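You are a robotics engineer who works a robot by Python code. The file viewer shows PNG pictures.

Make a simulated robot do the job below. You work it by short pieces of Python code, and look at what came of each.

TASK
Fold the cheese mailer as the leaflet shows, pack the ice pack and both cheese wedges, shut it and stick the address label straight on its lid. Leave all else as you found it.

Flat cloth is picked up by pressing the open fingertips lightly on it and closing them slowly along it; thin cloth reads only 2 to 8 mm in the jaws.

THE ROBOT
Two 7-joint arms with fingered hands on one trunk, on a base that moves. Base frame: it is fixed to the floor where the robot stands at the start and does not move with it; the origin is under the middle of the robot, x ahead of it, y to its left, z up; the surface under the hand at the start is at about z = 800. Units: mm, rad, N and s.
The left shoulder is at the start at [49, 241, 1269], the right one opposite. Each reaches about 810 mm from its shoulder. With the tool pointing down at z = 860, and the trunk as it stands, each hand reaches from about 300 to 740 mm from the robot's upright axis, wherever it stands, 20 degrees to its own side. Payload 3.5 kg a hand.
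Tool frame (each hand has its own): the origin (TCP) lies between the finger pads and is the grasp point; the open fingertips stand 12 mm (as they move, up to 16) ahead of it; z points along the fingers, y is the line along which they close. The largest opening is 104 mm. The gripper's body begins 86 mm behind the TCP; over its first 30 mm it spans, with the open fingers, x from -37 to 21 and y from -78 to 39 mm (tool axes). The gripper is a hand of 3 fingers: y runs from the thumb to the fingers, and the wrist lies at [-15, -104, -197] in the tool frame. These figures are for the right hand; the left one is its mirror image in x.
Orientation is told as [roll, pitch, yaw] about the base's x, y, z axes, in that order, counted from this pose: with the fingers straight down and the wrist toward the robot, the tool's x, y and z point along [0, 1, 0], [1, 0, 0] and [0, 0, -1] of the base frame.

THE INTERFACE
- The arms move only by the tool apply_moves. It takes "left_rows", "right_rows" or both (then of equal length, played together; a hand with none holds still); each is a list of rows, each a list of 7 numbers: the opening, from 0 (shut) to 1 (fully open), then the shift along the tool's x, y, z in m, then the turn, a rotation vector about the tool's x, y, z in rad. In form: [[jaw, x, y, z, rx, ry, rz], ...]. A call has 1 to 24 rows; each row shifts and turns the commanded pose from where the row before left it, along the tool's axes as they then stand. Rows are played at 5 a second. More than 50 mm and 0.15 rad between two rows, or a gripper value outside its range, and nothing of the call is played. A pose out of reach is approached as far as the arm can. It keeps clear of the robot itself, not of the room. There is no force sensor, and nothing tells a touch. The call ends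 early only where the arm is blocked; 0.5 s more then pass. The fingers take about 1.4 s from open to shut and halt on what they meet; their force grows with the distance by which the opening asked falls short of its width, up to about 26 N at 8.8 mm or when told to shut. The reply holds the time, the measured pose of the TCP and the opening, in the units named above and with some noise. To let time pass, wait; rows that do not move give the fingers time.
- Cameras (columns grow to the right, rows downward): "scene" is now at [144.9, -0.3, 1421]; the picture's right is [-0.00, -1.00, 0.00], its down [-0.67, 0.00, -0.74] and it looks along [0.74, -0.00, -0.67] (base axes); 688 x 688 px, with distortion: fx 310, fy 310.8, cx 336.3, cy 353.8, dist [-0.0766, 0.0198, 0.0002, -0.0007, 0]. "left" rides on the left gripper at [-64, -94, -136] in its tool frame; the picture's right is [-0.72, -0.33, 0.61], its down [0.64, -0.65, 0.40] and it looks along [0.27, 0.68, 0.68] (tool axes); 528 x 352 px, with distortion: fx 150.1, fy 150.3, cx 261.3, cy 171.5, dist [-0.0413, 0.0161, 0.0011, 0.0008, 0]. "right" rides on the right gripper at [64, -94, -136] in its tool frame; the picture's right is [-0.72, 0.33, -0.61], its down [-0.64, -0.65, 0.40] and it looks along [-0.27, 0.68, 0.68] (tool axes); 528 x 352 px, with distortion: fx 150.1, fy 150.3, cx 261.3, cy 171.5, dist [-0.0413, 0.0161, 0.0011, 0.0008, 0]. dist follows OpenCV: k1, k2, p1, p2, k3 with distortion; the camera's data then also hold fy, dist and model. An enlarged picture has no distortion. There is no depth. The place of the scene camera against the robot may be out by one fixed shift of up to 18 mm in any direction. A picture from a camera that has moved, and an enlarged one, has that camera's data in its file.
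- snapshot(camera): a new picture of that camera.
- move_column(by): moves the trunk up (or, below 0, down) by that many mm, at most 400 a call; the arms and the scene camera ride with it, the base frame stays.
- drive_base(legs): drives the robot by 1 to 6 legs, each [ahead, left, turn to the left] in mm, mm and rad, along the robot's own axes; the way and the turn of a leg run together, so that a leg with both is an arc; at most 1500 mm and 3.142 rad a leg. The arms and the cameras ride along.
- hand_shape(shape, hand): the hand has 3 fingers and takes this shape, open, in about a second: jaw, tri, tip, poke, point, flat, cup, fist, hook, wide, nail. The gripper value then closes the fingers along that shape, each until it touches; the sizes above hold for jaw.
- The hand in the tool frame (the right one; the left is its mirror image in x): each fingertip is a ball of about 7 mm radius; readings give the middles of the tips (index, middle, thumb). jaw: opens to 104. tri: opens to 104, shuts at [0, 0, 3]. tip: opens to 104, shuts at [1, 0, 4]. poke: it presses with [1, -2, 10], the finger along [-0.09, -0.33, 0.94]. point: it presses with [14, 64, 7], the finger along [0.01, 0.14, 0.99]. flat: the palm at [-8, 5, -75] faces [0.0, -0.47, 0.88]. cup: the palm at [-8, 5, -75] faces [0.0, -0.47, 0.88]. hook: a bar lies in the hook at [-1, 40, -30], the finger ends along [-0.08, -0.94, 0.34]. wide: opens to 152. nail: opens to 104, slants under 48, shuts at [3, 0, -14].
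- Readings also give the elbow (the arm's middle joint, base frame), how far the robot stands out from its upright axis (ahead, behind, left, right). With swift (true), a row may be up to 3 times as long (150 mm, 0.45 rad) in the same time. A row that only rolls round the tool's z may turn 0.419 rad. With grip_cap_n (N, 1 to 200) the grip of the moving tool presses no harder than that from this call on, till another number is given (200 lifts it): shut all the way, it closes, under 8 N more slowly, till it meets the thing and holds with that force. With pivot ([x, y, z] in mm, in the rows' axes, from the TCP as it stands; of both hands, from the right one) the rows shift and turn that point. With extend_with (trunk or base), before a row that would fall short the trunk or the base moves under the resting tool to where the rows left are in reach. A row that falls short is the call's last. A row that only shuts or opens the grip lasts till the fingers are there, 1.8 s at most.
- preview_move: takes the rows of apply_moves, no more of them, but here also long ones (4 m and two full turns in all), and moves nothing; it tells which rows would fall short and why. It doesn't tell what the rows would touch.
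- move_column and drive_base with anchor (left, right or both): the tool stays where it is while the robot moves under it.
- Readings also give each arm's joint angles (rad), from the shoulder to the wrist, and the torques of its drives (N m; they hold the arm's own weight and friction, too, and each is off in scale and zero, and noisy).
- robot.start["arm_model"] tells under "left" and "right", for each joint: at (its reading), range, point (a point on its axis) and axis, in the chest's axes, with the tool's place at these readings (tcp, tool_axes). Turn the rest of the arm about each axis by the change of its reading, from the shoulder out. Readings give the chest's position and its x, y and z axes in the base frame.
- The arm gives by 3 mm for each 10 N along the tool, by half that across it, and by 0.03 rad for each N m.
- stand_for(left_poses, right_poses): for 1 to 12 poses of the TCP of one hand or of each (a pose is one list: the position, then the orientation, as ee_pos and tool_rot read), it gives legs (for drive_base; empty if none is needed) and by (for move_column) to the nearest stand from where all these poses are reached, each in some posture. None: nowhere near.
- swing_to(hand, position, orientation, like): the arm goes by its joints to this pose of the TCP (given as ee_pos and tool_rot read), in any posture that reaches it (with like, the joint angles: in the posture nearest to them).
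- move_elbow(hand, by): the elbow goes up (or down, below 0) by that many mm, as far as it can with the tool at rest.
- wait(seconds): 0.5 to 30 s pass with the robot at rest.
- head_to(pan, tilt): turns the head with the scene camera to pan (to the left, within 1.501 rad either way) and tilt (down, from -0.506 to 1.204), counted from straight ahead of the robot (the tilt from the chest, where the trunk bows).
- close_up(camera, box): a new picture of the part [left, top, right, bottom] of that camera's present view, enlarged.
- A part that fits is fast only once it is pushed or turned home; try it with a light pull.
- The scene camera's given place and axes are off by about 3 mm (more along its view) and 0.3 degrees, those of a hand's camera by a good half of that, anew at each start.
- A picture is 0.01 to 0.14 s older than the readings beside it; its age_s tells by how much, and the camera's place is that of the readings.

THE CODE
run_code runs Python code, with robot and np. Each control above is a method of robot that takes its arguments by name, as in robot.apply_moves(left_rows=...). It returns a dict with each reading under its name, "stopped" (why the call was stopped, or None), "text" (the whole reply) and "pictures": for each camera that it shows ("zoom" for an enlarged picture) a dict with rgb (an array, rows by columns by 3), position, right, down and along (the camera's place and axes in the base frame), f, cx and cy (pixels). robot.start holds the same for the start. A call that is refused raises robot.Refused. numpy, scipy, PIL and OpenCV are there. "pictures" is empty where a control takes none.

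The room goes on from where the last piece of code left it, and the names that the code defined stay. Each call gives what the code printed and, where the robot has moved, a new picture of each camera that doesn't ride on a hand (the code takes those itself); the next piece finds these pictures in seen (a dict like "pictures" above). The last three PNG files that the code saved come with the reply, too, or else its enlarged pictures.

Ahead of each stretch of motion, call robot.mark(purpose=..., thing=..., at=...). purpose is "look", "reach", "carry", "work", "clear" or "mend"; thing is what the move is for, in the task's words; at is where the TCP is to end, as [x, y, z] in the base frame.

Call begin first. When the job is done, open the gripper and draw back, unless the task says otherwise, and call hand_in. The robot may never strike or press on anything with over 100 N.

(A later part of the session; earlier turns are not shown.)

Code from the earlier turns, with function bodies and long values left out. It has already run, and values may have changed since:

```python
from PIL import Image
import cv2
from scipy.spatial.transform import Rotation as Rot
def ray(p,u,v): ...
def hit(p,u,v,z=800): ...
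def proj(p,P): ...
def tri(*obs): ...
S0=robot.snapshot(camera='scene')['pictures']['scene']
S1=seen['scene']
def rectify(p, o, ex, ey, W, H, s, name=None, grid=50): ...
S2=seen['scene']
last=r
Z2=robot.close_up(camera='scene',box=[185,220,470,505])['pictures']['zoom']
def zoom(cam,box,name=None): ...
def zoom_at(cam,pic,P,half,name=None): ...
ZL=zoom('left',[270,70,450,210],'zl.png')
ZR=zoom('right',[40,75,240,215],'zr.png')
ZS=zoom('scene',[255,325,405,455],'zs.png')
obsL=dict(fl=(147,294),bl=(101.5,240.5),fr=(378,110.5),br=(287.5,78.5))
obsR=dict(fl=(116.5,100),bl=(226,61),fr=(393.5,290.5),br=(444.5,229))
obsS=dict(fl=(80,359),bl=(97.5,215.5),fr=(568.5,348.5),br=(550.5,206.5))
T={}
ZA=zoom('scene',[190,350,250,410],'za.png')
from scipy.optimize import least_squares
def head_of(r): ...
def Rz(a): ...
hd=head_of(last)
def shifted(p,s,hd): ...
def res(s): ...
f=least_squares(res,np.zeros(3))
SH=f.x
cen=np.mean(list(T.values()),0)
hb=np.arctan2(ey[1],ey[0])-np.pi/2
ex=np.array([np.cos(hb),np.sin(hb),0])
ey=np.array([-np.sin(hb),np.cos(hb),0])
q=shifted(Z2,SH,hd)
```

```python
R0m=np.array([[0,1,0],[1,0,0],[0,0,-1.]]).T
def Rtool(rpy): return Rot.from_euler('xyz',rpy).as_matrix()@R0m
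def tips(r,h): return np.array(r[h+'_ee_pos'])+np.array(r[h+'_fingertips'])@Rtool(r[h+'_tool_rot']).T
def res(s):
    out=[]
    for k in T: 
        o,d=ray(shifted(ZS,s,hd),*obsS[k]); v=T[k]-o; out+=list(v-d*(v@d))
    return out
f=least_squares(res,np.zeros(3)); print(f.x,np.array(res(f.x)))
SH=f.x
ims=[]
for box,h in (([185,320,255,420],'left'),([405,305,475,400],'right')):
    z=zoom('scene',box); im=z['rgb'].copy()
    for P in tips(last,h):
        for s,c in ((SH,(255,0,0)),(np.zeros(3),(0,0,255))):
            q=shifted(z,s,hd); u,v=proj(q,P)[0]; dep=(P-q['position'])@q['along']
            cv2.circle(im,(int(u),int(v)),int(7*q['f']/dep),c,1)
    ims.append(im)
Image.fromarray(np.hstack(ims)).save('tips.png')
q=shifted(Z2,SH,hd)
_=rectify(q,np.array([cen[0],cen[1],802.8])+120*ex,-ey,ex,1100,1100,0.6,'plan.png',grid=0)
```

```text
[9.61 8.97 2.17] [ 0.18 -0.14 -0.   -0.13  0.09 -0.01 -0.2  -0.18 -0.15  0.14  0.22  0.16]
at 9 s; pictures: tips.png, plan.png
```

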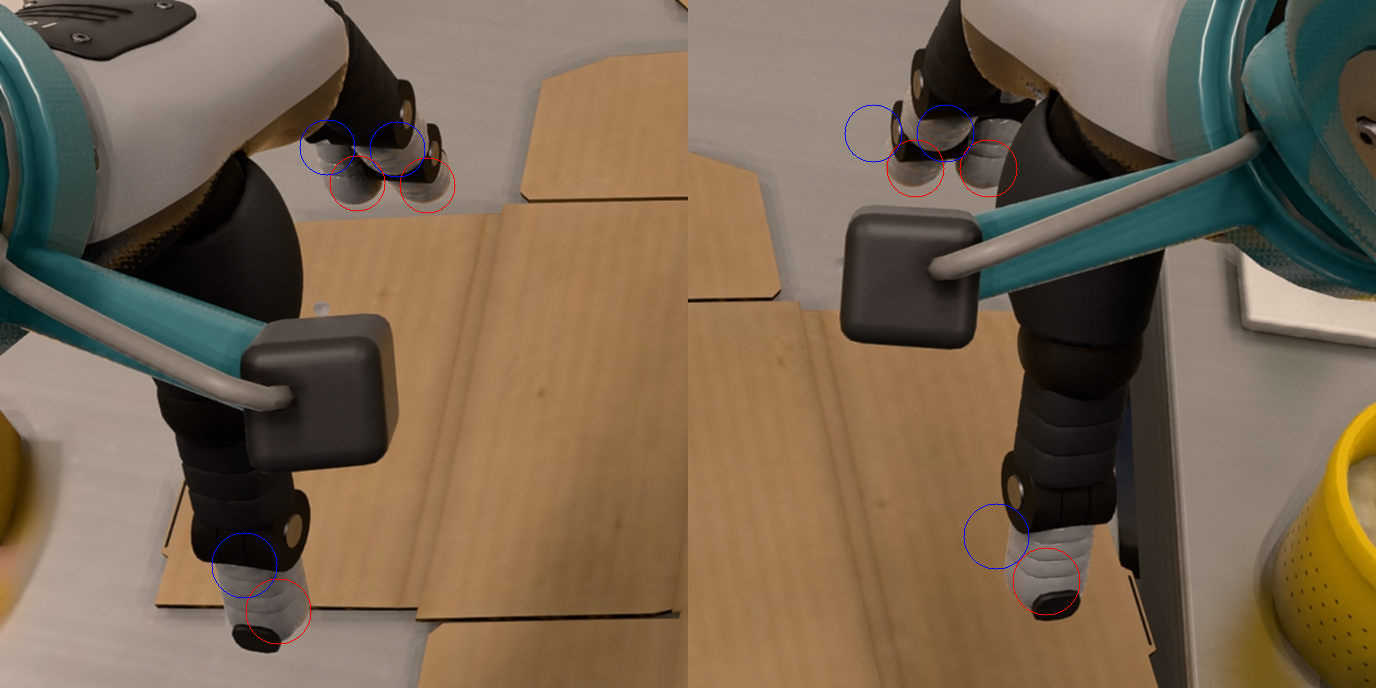

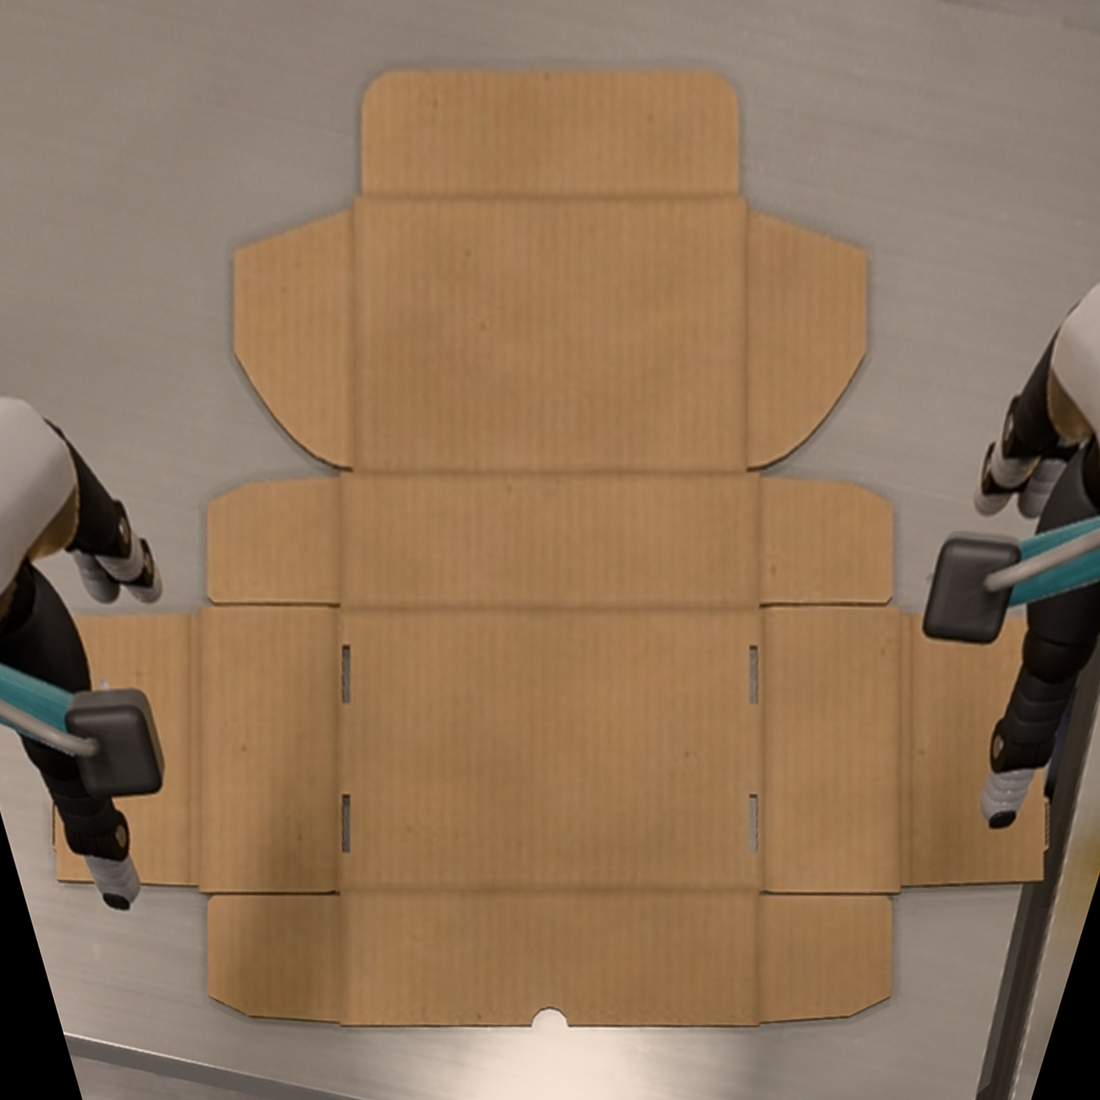

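```python
a=zoom('left',[260,225,320,275]); b=zoom('left',[215,135,275,185])
Image.fromarray(np.hstack([cv2.resize(x['rgb'],None,fx=1.5,fy=1.5,interpolation=cv2.INTER_CUBIC) for x in (a,b)])).save('nail.png')
c=zoom('scene',[305,420,350,465],'edge.png')
d=zoom('scene',[0,215,180,345],'leaf.png')
```

```text
at 9 s; pictures: nail.png, edge.png, leaf.png
```

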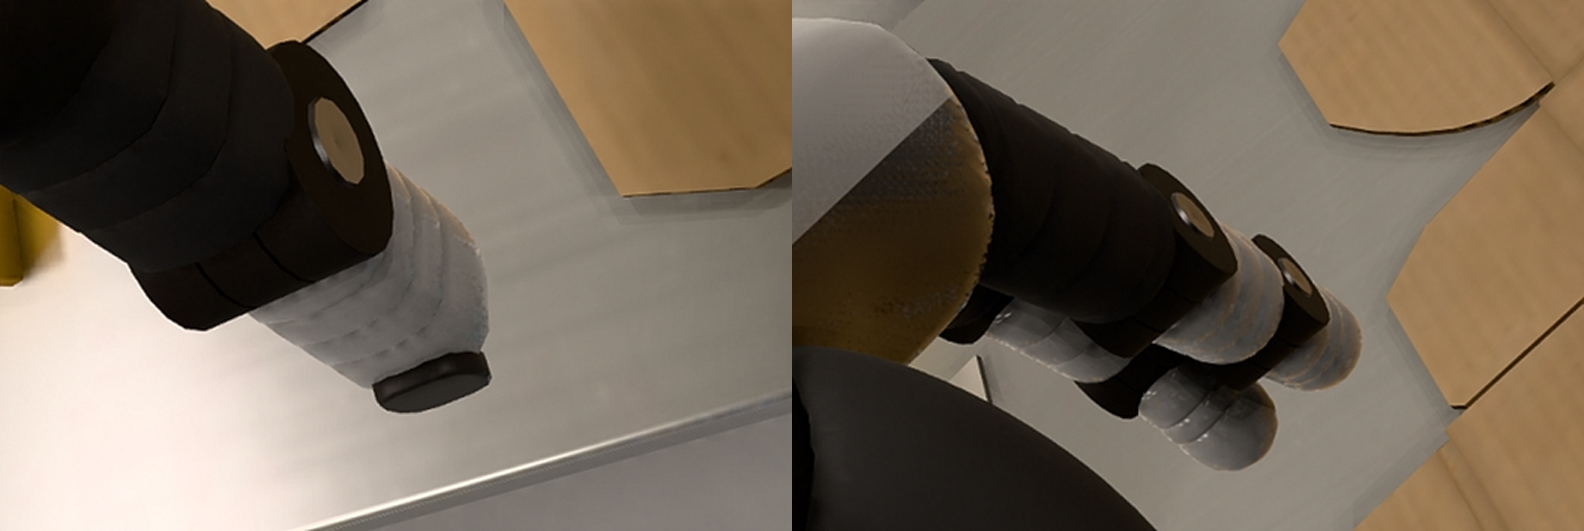

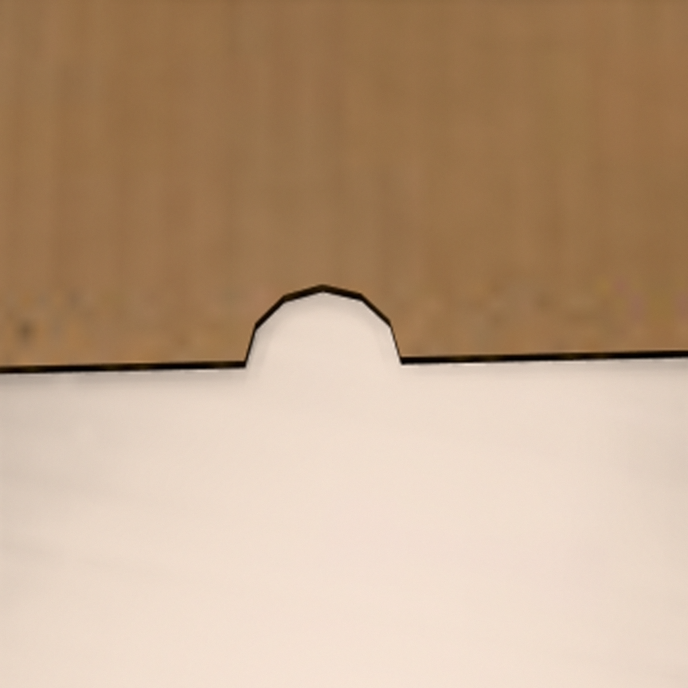

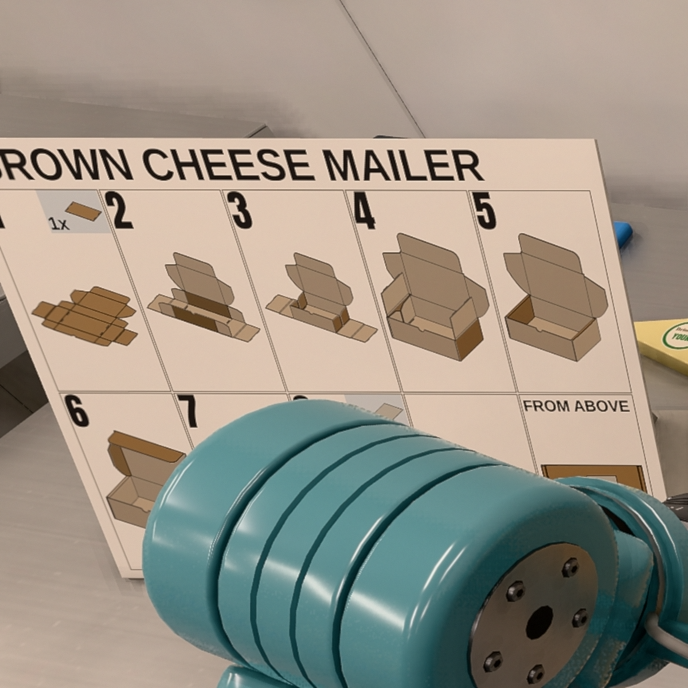

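```python
O=np.array([cen[0],cen[1],800.0]); RB=Rz(hb)
def toB(P): return (np.array(P,float)-O)@RB
def toW(P): return O+np.array(P,float)@RB.T
S0c=shifted(S0,SH,0.002); S1c=shifted(S1,Rz(-0.948)@SH,0.002); S2c=shifted(S2,SH,hd)
def hB(p,u,v,z=0): return toB(hit(p,u,v,800+z))
X,e=tri((S0c,476,269),(S2c,157,219)); print('mailer leaflet top right',toB(X),e)
X,e=tri((S0c,587,210),(S2c,508,199)); print('press leaflet top left',toB(X),e)
X,e=tri((S0c,587,285),(S2c,469,349)); print('press leaflet bottom left?',toB(X),e)
X,e=tri((S0c,537,267),(S2c,472,274)); print('press foot back?',toB(X),e)
print('leaflet foot back right',hB(S2c,200,296))
print('wedge1',hB(S2c,154,392,30),'wedge2',hB(S2c,179,274,30))
print('pots',hB(S2c,500,375,70),hB(S2c,511,427,70))
print('table corner',hB(S2c,455,502),'edge',hB(S2c,145,440),'right back',hB(S2c,447,265),'back',hB(S2c,165,234))
print('robot',toB([419.7,-1126.7,800]))
for h in('left','right'): print(h,toB(last[h+'_ee_pos']))
_=rectify(S2c,toW([100,0,0]),-ey,ex,1300,800,1.2,'plan.png',grid=100)
```

```text
mailer leaflet top right [253.84 372.82 266.68] [0.8, 0.8]
press leaflet top left [ 333.39 -458.17  268.56] [1.1, 1.1]
press leaflet bottom left? [ 149.96 -399.71  -14.08] [49.2, 49.2]
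press foot back? [ 440.01 -502.89  -38.71] [3.1, 3.1]
leaflet foot back right [298.89 374.69   0.  ]
wedge1 [-52.08 380.41  30.  ] wedge2 [369.05 448.57  30.  ]
pots [ -53.   -374.45   70.  ] [-172.46 -354.25   70.  ]
table corner [-285.47 -237.67    0.  ] edge [-151.34  381.35    0.  ] right back [ 432.08 -401.23    0.  ] back [659.38 603.61   0.  ]
robot [-556.18  -20.01    0.  ]
left [-138.91  159.15  216.2 ]
right [-111.4  -179.64  224.4 ]
at 9 s; pictures: plan.png
```

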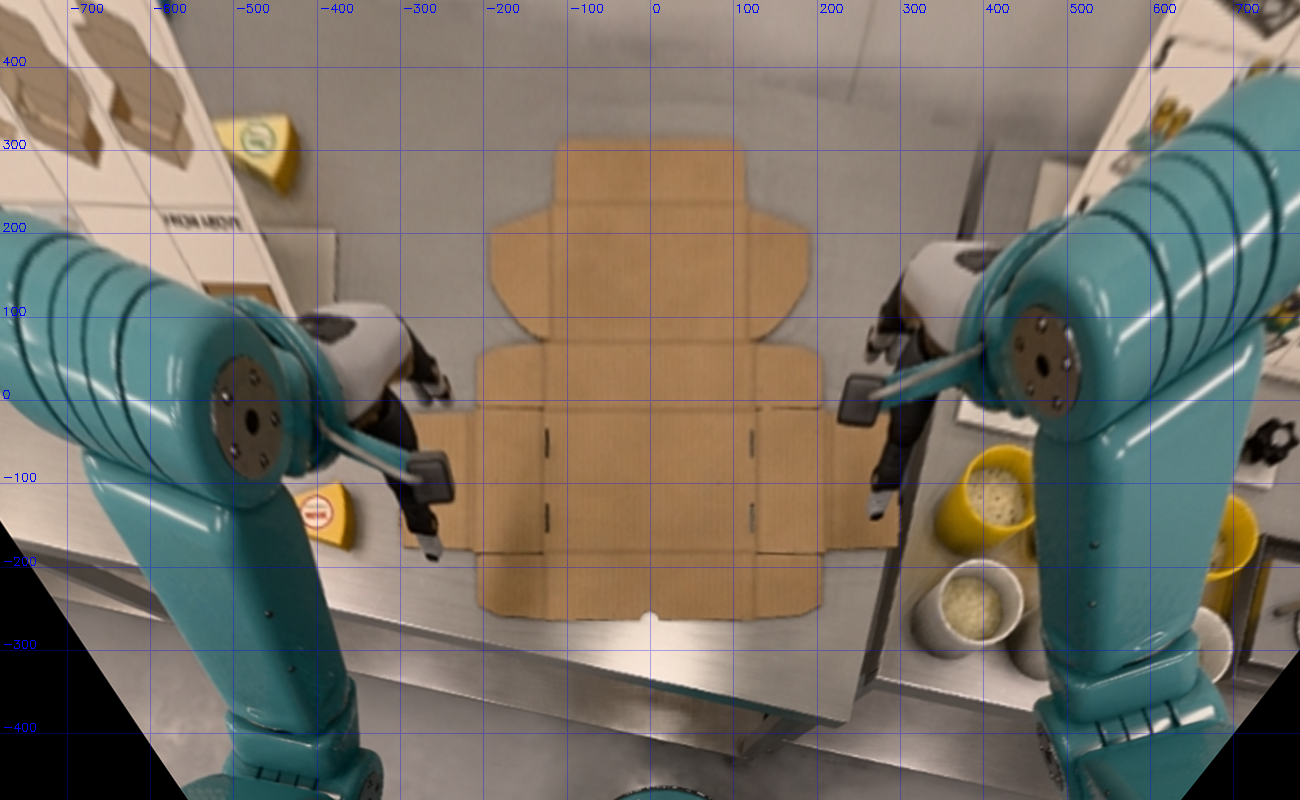

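```python
D=np.deg2rad
def ori(yaw=0,pitch=0,roll=0):
    # box frame. pitch>0: fingers point forward (wrist lower); roll about the (yawed) forward axis
    return Rz(D(yaw))@Rot.from_euler('x',D(roll)).as_matrix()@Rot.from_euler('y',-D(pitch)).as_matrix()@R0m
def measB(r,h): return toB(r[h+'_ee_pos']), RB.T@Rtool(r[h+'_tool_rot'])
CMD={h:[*measB(last,h),1.0] for h in('left','right')}
def tipsB(r,h): return toB(tips(r,h))
def slerp(Ra,Rb,t): return Ra@Rot.from_rotvec(t*Rot.from_matrix(Ra.T@Rb).as_rotvec()).as_matrix()
def angd(Ra,Rb): return np.linalg.norm(Rot.from_matrix(Ra.T@Rb).as_rotvec())
def W(p=None,R=None,j=None,v=40,n=None,w=0.13): return dict(p=p,R=R,j=j,v=v,n=n,w=w)
def expand(h,wps,start=None):
    p,R,j=start or CMD[h]; out=[]
    for w in wps:
        p2=p if w['p'] is None else np.array(w['p'],float); R2=R if w['R'] is None else w['R']; j2=j if w['j'] is None else w['j']
        n=w['n'] or max(1,int(np.ceil(max(np.linalg.norm(p2-p)/w['v'],angd(R,R2)/w['w'])-1e-6)))
        for i in range(1,n+1):
            t=i/n; out.append([p+(p2-p)*t,slerp(R,R2,t),j+(j2-j)*t])
        p,R,j=p2,R2,j2
    return out
def smooth(h,poses,it=1,keep=0):
    # round the corners; the last `keep` poses and the end stay as they are
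    P=[CMD[h]]+poses
    for _ in range(it):
        Q=[list(x) for x in P]
        for i in range(1,len(P)-1-keep):
            Q[i][0]=0.25*P[i-1][0]+0.5*P[i][0]+0.25*P[i+1][0]
            Q[i][1]=slerp(P[i][1],slerp(P[i-1][1],P[i+1][1],0.5),0.5)
        P=Q
    return P[1:]
def rows_of(start,poses):
    p,R,j=start; rows=[]
    for p2,R2,j2 in poses:
        rows.append([float(np.clip(j2,0,1))]+[float(x) for x in R.T@(p2-p)/1000]+[float(x) for x in Rot.from_matrix(R.T@R2).as_rotvec()])
        p,R=p2,R2
    return rows
def status(r=None):
    r=r or last
    for h in('left','right'):
        p,R=measB(r,h); e=Rot.from_matrix(R@CMD[h][1].T).as_rotvec()
        print(h,'tcp',p,'err',p-CMD[h][0],'rot err deg',np.rad2deg(e),'gap',r[h+'_finger_gap'],'q',np.array(r[h+'_joint angles']))
def pad(L,Rr):
    n=max(len(L or []),len(Rr or []))
    f=lambda x:(x+[x[-1]]*(n-len(x))) if x else None
    return f(L),f(Rr),n
def preview(L=None,Rr=None):
    L,Rr,n=pad(L,Rr); k=int(np.ceil(n/24)); kw={}
    idx=sorted(set(list(range(k-1,n,k))+[n-1]))[-24:]
    if L: kw['left_rows']=rows_of(CMD['left'],[L[i] for i in idx])
    if Rr: kw['right_rows']=rows_of(CMD['right'],[Rr[i] for i in idx])
    t=robot.preview_move(**kw)['text']; print(n,'rows:',t); return t
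def play(L=None,Rr=None,quiet=False,**extra):
    global last
    L,Rr,n=pad(L,Rr); k=int(np.ceil(n/24)); m=int(np.ceil(n/k))
    for a in range(0,n,m):
        kw=dict(extra)
        if L: kw['left_rows']=rows_of(CMD['left'],L[a:a+m])
        if Rr: kw['right_rows']=rows_of(CMD['right'],Rr[a:a+m])
        last=robot.apply_moves(**kw)
        if L: CMD['left']=list(L[a:a+m][-1])
        if Rr: CMD['right']=list(Rr[a:a+m][-1])
        if last['stopped']:
            print('STOPPED',last['stopped']); print(last['text']); status(); raise RuntimeError('stopped')
    if not quiet: status()
    return last
def mark(purpose,thing,pB): robot.mark(purpose=purpose,thing=thing,at=[float(x) for x in toW(pB)])
def sc(p):
    return shifted(p,Rz(last['head pan, tilt'][0])@SH,head_of(last))
preview(expand('left',[W([-165,55,50],ori(0,25),0.35)]),expand('right',[W([25,-75,30],ori(50,10),0)]))
```

```text
8 rows: every row is in reach
left fingertips at the last pose, as now bent (base frame): [[750.0, -822.0, 872.0], [742.0, -807.0, 872.0], [658.0, -876.0, 824.0]]
right fingertips at the last pose, as now bent (base frame): [[934.0, -791.0, 837.0], [951.0, -792.0, 836.0], [927.0, -906.0, 818.0]]
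at 9 s; pictures: scene
```

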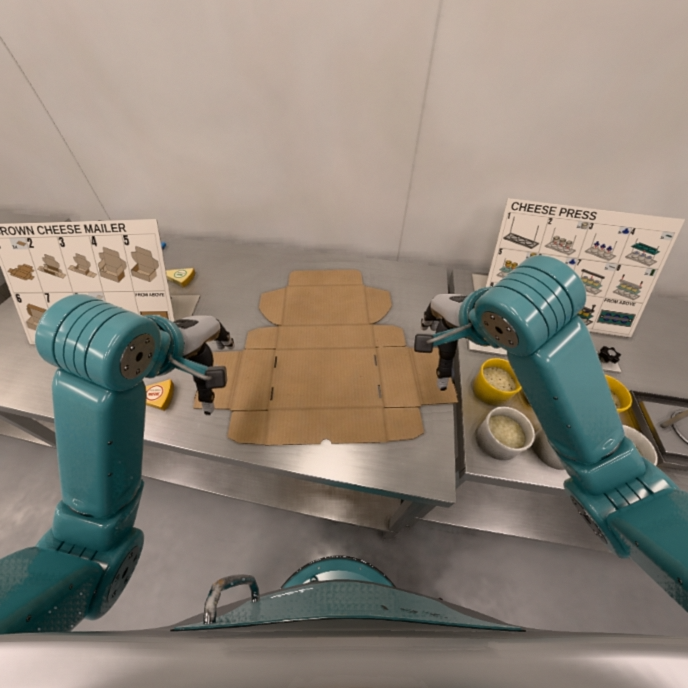

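```python
mark('reach','mailer front wall',[-165,55,45])
last=robot.hand_shape(shape='nail',hand='left'); print(last['left_fingertips'],last['left_finger_gap'])
L=smooth('left',expand('left',[W([-165,55,45],ori(0,25),0.33,n=10)]))
Rr=smooth('right',expand('right',[W([25,-75,60],ori(50,10),0,n=8),W([25,-75,24],n=2)]))
play(L,Rr); print(last['left_fingertips'],last['right_fingertips']); print(tipsB(last,'left'),tipsB(last,'right'))
LP=robot.snapshot(camera='left')['pictures']['left']
Image.fromarray(LP['rgb']).resize((1056,704),Image.LANCZOS).save('left.png')
a=zoom_at('left',LP,tips(last,'left').mean(0),35); Image.fromarray(cv2.resize(a['rgb'],None,fx=2,fy=2,interpolation=cv2.INTER_CUBIC)).save('nail.png')
RP=robot.snapshot(camera='right')['pictures']['right']
Image.fromarray(RP['rgb']).resize((1056,704),Image.LANCZOS).save('right.png')
```

```text
[[-0.4, 55.9, 2.2], [9.3, -3.0, -43.2], [0.0, -58.5, 1.3]] 100.3
left tcp [-166.7    56.36   47.  ] err [-1.7   1.36  2.  ] rot err deg [-0.   -0.15 -0.  ] gap 42.8 q [-0.16  0.2  -0.7   2.01 -0.84 -0.95  0.98]
right tcp [ 24.75 -75.78  23.8 ] err [-0.25 -0.78 -0.2 ] rot err deg [-0.02  0.02 -0.1 ] gap 0.0 q [ 0.78  0.17 -0.75  0.99  1.   -0.75 -0.62]
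[[-0.8, 29.1, -13.6], [9.0, -3.8, -46.8], [-0.7, -25.9, -14.3]] [[6.4, 3.4, 4.1], [-11.5, 4.1, 4.7], [0.4, -11.6, 2.2]]
[[-146.14   55.56   71.68]
 [-190.03   65.37   87.75]
 [-196.22   55.67   48.94]] [[ 22.47 -68.55  20.35]
 [ 36.67 -79.48  19.88]
 [ 17.33 -83.97  19.62]]
at 13 s; pictures: scene, left.png, nail.png, right.png
```

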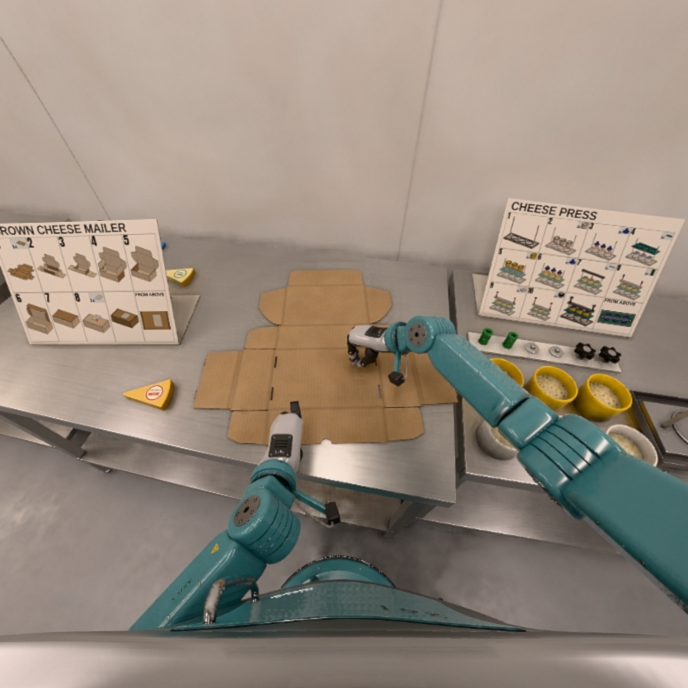

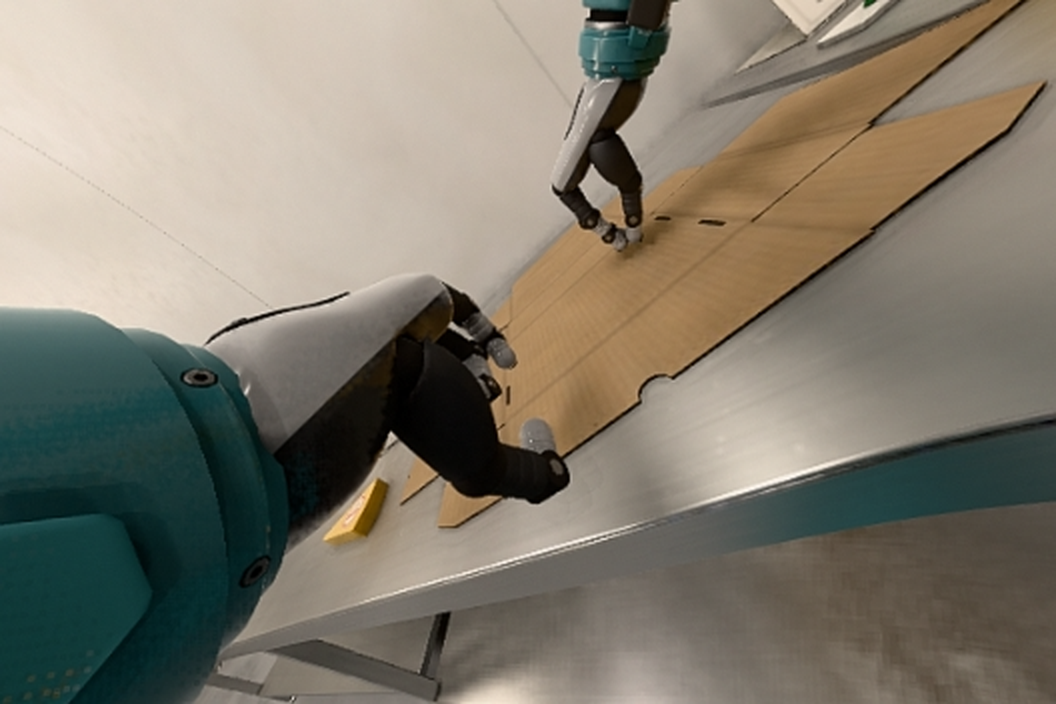

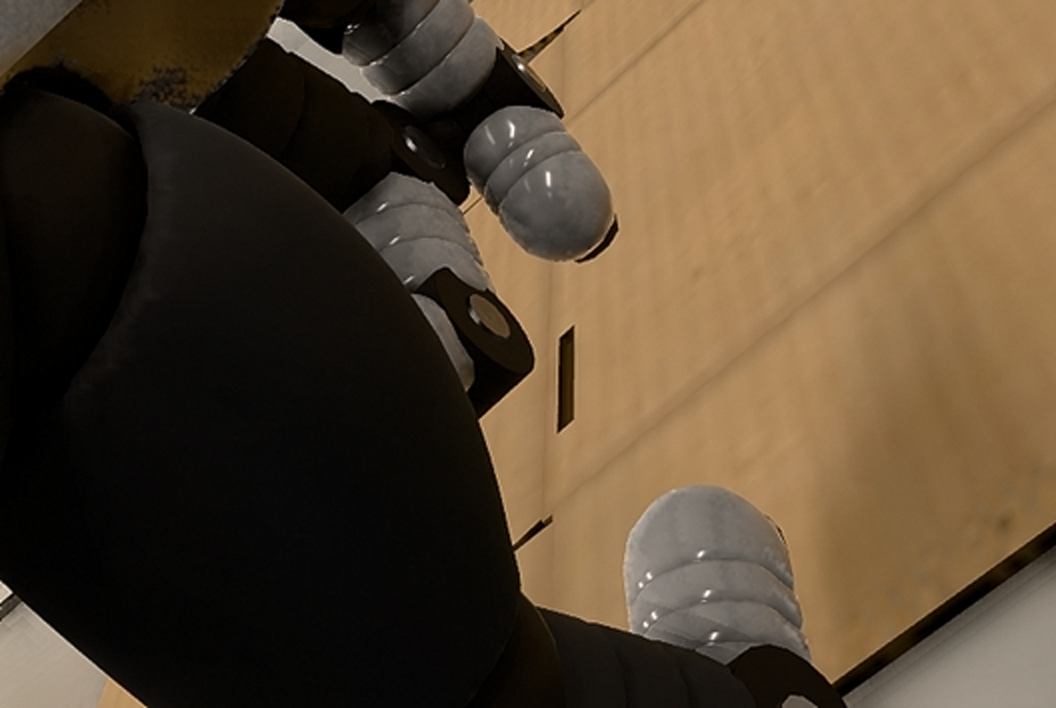

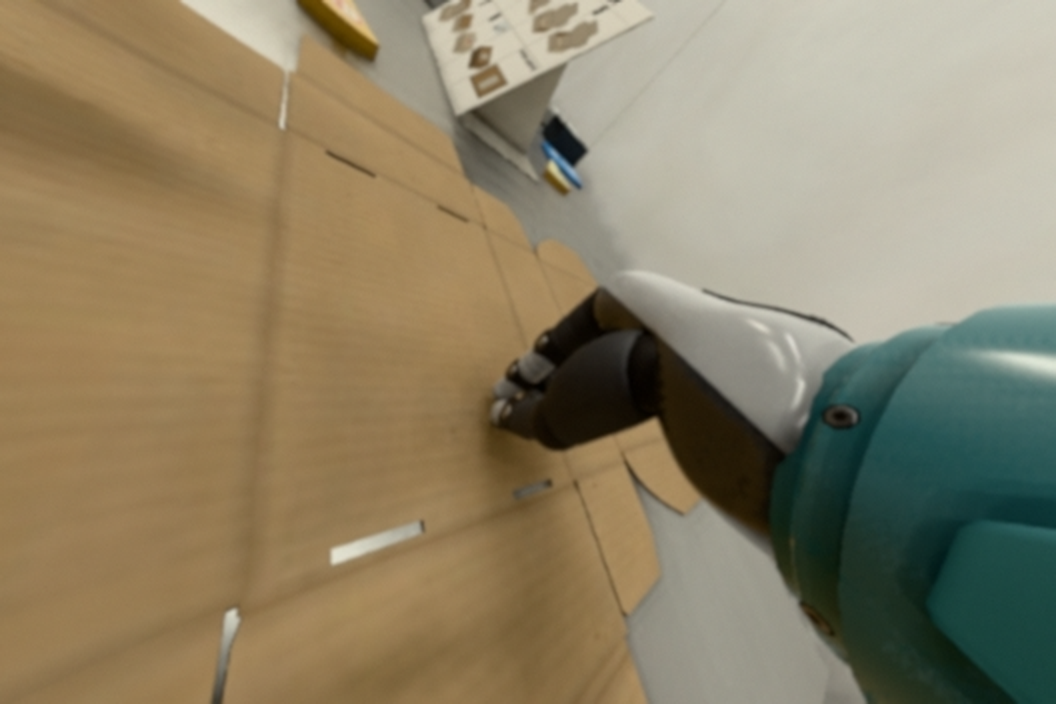

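```python
def toolhit(p,u,v,r,h,x):
    o,d=ray(p,u,v); Rt=Rtool(r[h+'_tool_rot']); o=Rt.T@(o-np.array(r[h+'_ee_pos'])); d=Rt.T@d
    return o+d*(x-o[0])/d[0]
r=robot.preview_move(left_rows=[[0.33,0,0,0,0,0,0]])
a=zoom('left',[225,195,315,255]); Image.fromarray(cv2.resize(a['rgb'],None,fx=2,fy=2,interpolation=cv2.INTER_CUBIC)).save('nail.png'); A=a
for x in (-8,-9,-10,-11): print(x,toolhit(LP,557/2,467/2,last,'left',x))
print('tip',toolhit(LP,536/2,434/2,last,'left',-0.7))
RZ=zoom('scene',[65,285,185,350],'leaf.png')
RZ=zoom('scene',[130,290,180,340],'leaf2.png')
```

```text
-8 [ -8.   -48.36 -22.09]
-9 [ -9.   -49.2  -24.12]
-10 [-10.   -50.03 -26.16]
-11 [-11.   -50.87 -28.19]
tip [ -0.7  -25.85 -13.97]
at 13 s; pictures: scene, nail.png, leaf.png, leaf2.png
```

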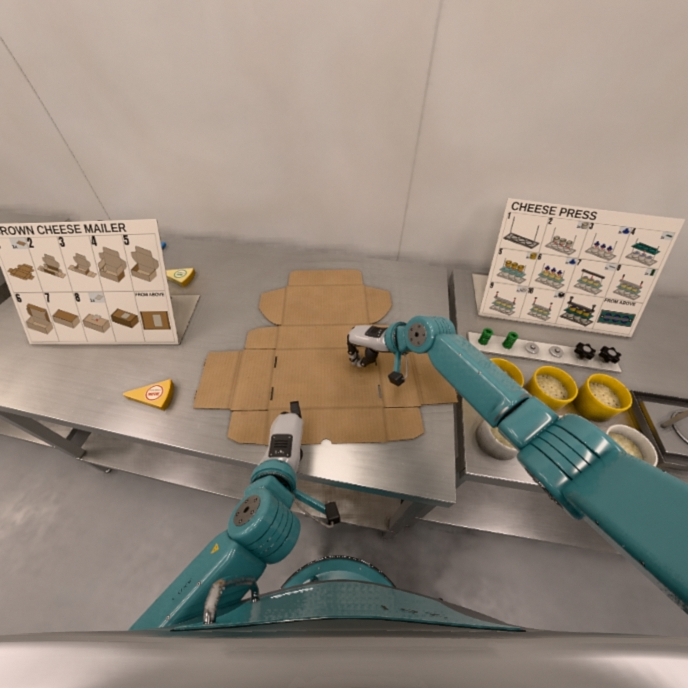

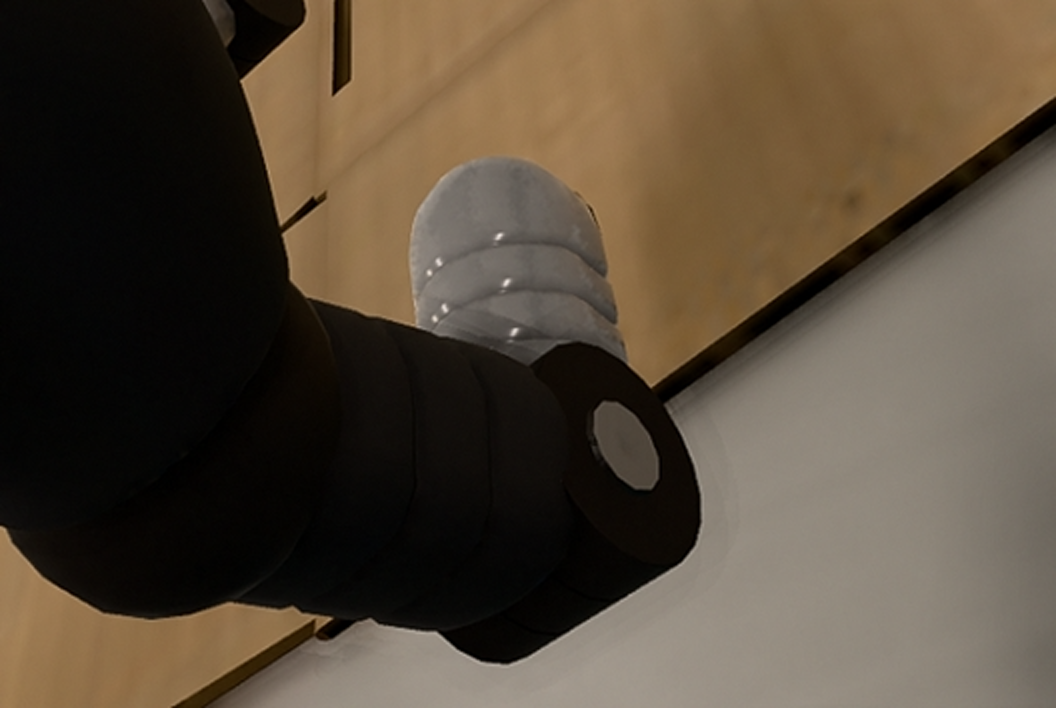

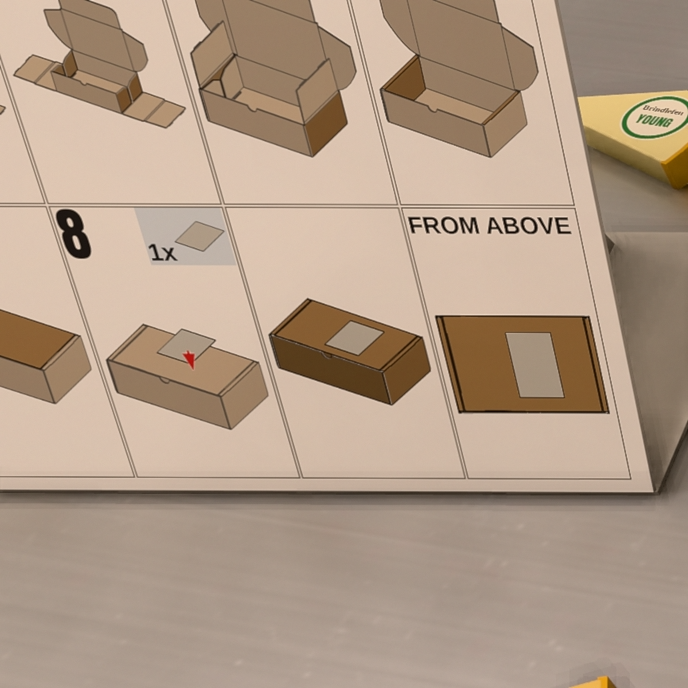

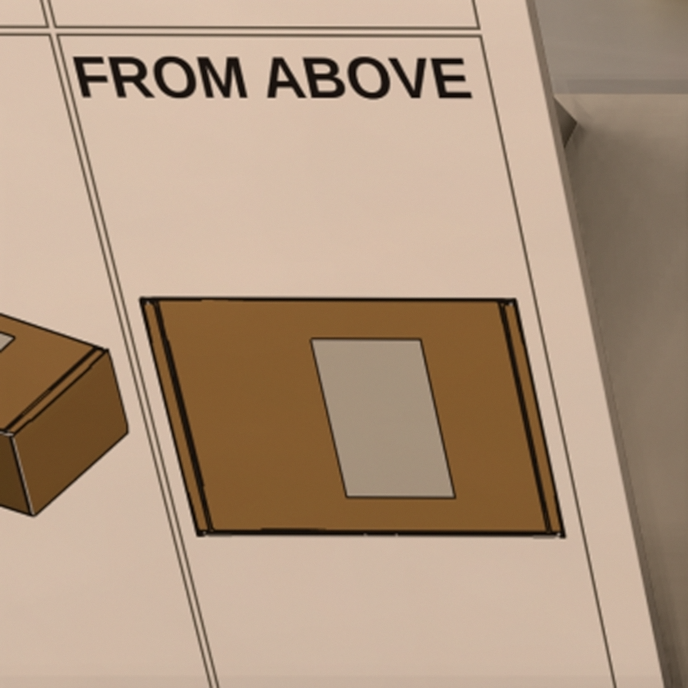

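```python
for uv in ((900/2,214/2),(1040/2,83/2),(580/2,443/2),(444/2,527/2)): print(hB(LP,*uv,0),hB(LP,*uv,3))
print(hB(A,900/2,206/2,3),hB(A,900/2,224/2,0))
CMD['left'][0],CMD['left'][1]=measB(last,'left')
TH=np.array(last['left_fingertips'][2])
def at(P,R,off): return np.array(P,float)-R@np.array(off,float)
R5=ori(0,5)
mark('reach','mailer front wall',at([-182,55,7.5],R5,TH))
L=expand('left',[W(at([-186,55,16],R5,TH),R5,n=4),W(at([-183,55,7.0],R5,TH),n=2)])
Rr=expand('right',[W([25,-75,12.5],n=4)])
play(L,Rr); print(last['left_fingertips'],last['right_fingertips']); print(tipsB(last,'left'),tipsB(last,'right'))
print(last['left_joint torques'],last['right_joint torques'])
LP=robot.snapshot(camera='left')['pictures']['left']
def big(p,name,k=2): Image.fromarray(cv2.resize(p['rgb'],None,fx=k,fy=k,interpolation=cv2.INTER_CUBIC)).save(name)
a=zoom('left',[225,190,315,250]); big(a,'nail.png')
RP=robot.snapshot(camera='right')['pictures']['right']; big(RP,'right.png')
```

```text
[-164.43 -136.76    0.  ] [-167.81 -133.74    3.  ]
[-143.67 -207.48    0.  ] [-147.53 -202.81    3.  ]
[-163.57   58.9     0.  ] [-166.97   57.36    3.  ]
[-152.28  197.92    0.  ] [-155.95  193.14    3.  ]
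[-166.92   37.69    3.  ] [-165.7    39.55    0.  ]
left tcp [-155.83   53.19   -5.  ] err [ 0.12 -2.51 -0.01] rot err deg [-0.11  0.02  0.04] gap 34.4 q [ 0.09  0.23 -0.74  1.86 -0.37 -1.21  0.87]
right tcp [ 24.08 -74.61  14.3 ] err [-0.92  0.39  1.8 ] rot err deg [-0.05 -0.1   0.28] gap 0.0 q [ 0.78  0.15 -0.74  0.93  1.03 -0.72 -0.68]
[[-2.3, 23.9, -14.0], [8.7, -4.5, -47.6], [-1.3, -24.8, -14.3]] [[6.1, 3.1, 3.3], [-11.6, 0.0, 3.0], [-1.8, -0.9, 1.2]]
[[-133.24   50.94   11.03]
 [-164.46   61.98   42.01]
 [-181.78   51.9     7.09]] [[ 21.71 -67.93  11.58]
 [ 33.34 -81.63  11.37]
 [ 25.04 -76.29  12.97]]
[4.22, -1.47, 0.8, 4.05, -0.2, 0.42, 0.04] [11.8, -1.06, 1.98, 3.71, 0.18, 0.38, 0.02]
at 15 s; pictures: scene, nail.png, right.png
```

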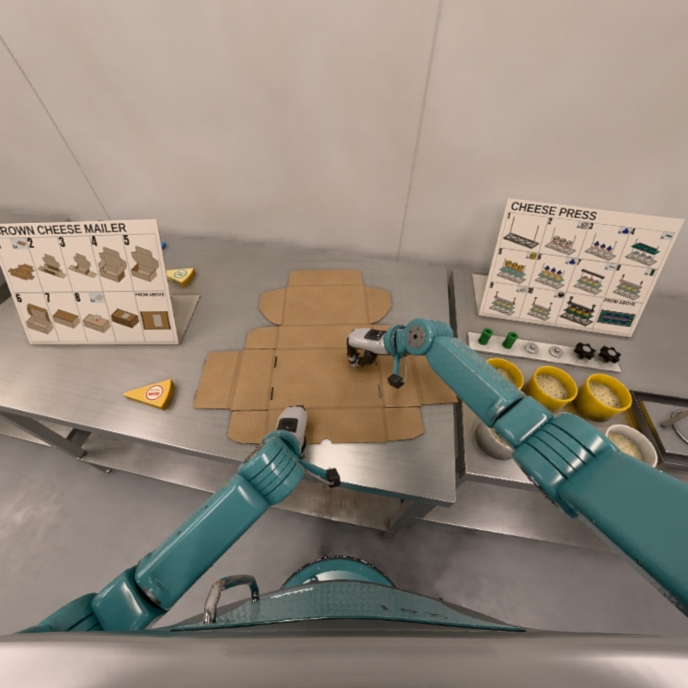

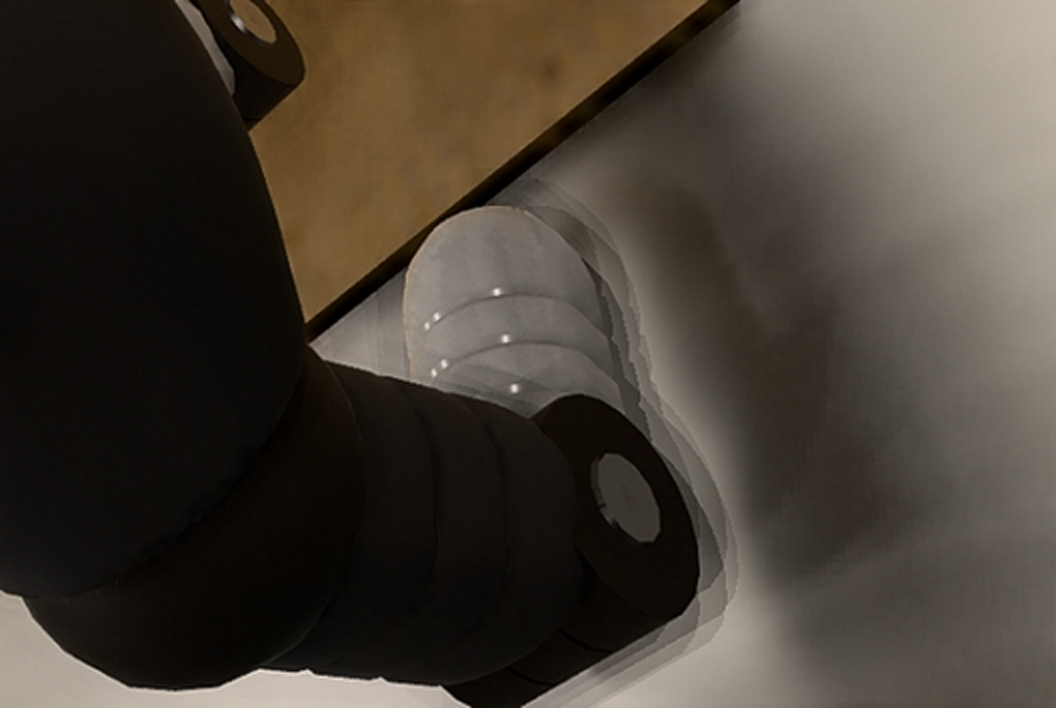

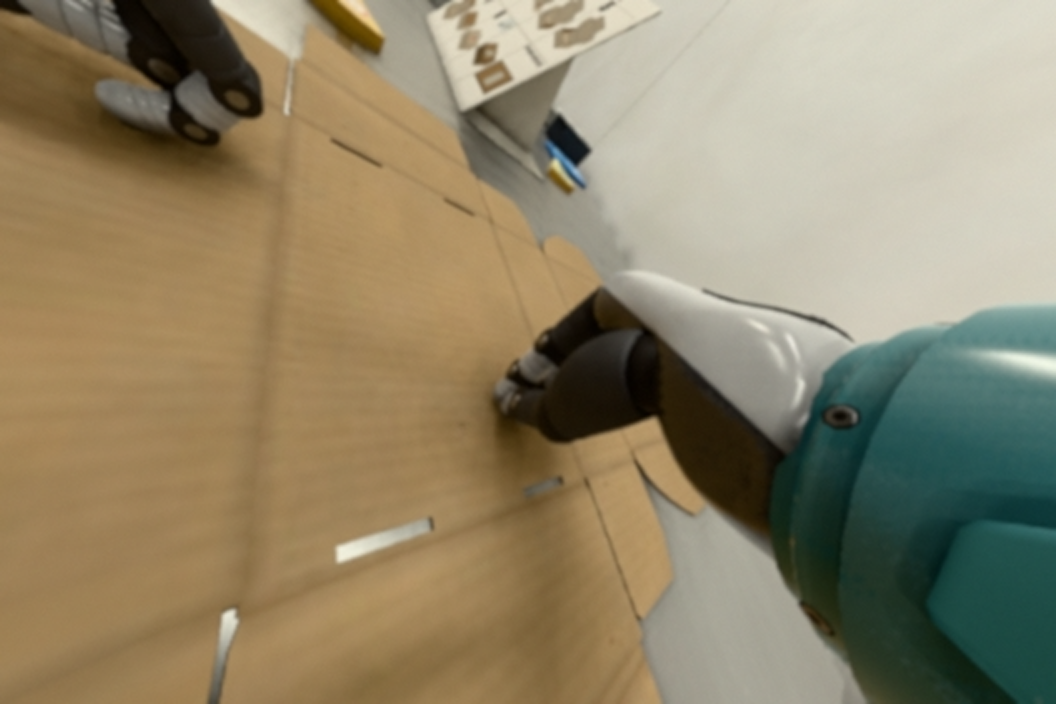

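```python
TH=np.array(last['left_fingertips'][2])
R8=ori(0,8)
L=expand('left',[W(at([-180,55,4.5],R8,TH),R8,n=2),W(at([-176,55,4.5],R8,TH),n=1)])
play(L); print(last['left_fingertips']); print(tipsB(last,'left'))
print(last['left_joint torques'])
a=zoom('left',[225,190,315,250]); big(a,'nail.png')
```

```text
left tcp [-149.87   54.02   -4.1 ] err [-0.42 -2.28  2.11] rot err deg [-0.34  0.49 -0.17] gap 35.3 q [ 0.09  0.23 -0.74  1.85 -0.4  -1.16  0.89]
right tcp [ 24.06 -74.47  14.  ] err [-0.94  0.53  1.5 ] rot err deg [-0.01 -0.14  0.28] gap 0.0 q [ 0.78  0.15 -0.74  0.93  1.04 -0.72 -0.69]
[[-2.2, 25.1, -14.0], [8.7, -4.5, -47.6], [-1.0, -24.5, -14.5]]
[[-126.82   51.85   13.07]
 [-160.52   63.02   42.45]
 [-176.06   53.16    7.08]]
[3.55, -0.71, 1.19, 2.03, -0.23, 0.05, -0.05]
at 16 s; pictures: scene, nail.png
```

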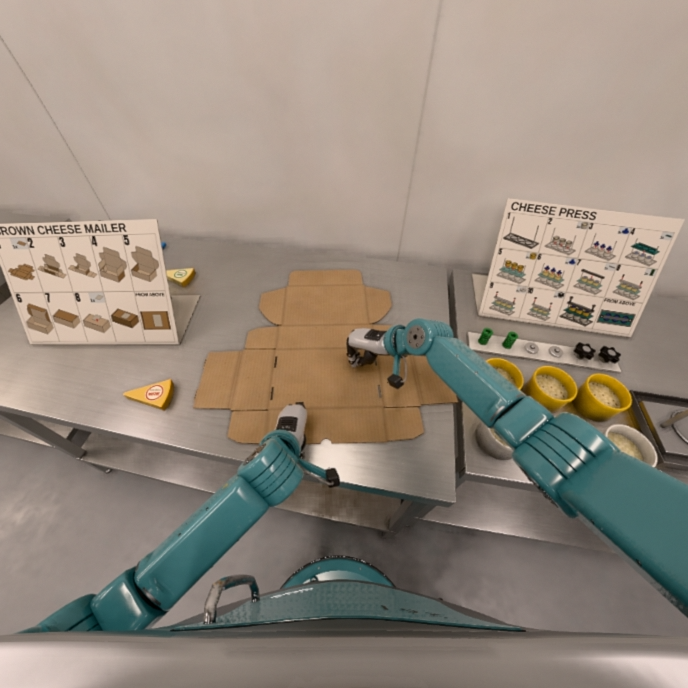

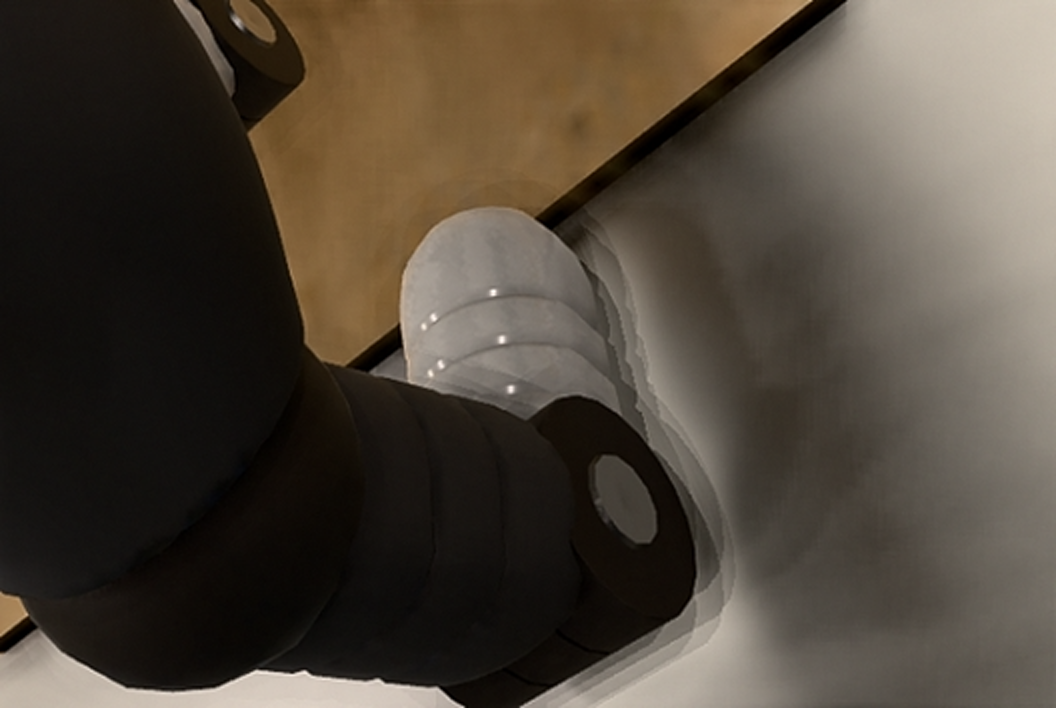

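```python
mark('work','mailer front wall',at([-165,55,30],R8,TH))
L=expand('left',[W(at([-172,55,5.2],R8,TH),n=1),W(at([-168.5,55,5.5],R8,TH),n=2)])
play(L); print(tipsB(last,'left')); print(last['left_joint torques'])
a=zoom('left',[225,190,315,250]); big(a,'nail.png')
```

```text
left tcp [-141.33   53.84   -2.  ] err [ 0.62 -2.46  3.21] rot err deg [-0.4   0.61 -0.29] gap 35.8 q [ 0.11  0.22 -0.73  1.83 -0.38 -1.16  0.88]
right tcp [ 23.7  -74.84  14.  ] err [-1.3   0.16  1.5 ] rot err deg [-0.01 -0.14  0.28] gap 0.0 q [ 0.78  0.15 -0.74  0.93  1.04 -0.72 -0.69]
[[-118.25   51.64   15.13]
 [-151.87   62.92   44.56]
 [-169.67   52.65    8.15]]
[4.64, -0.74, 1.55, 1.89, -0.48, 0.44, 0.0]
at 17 s; pictures: scene, nail.png
```

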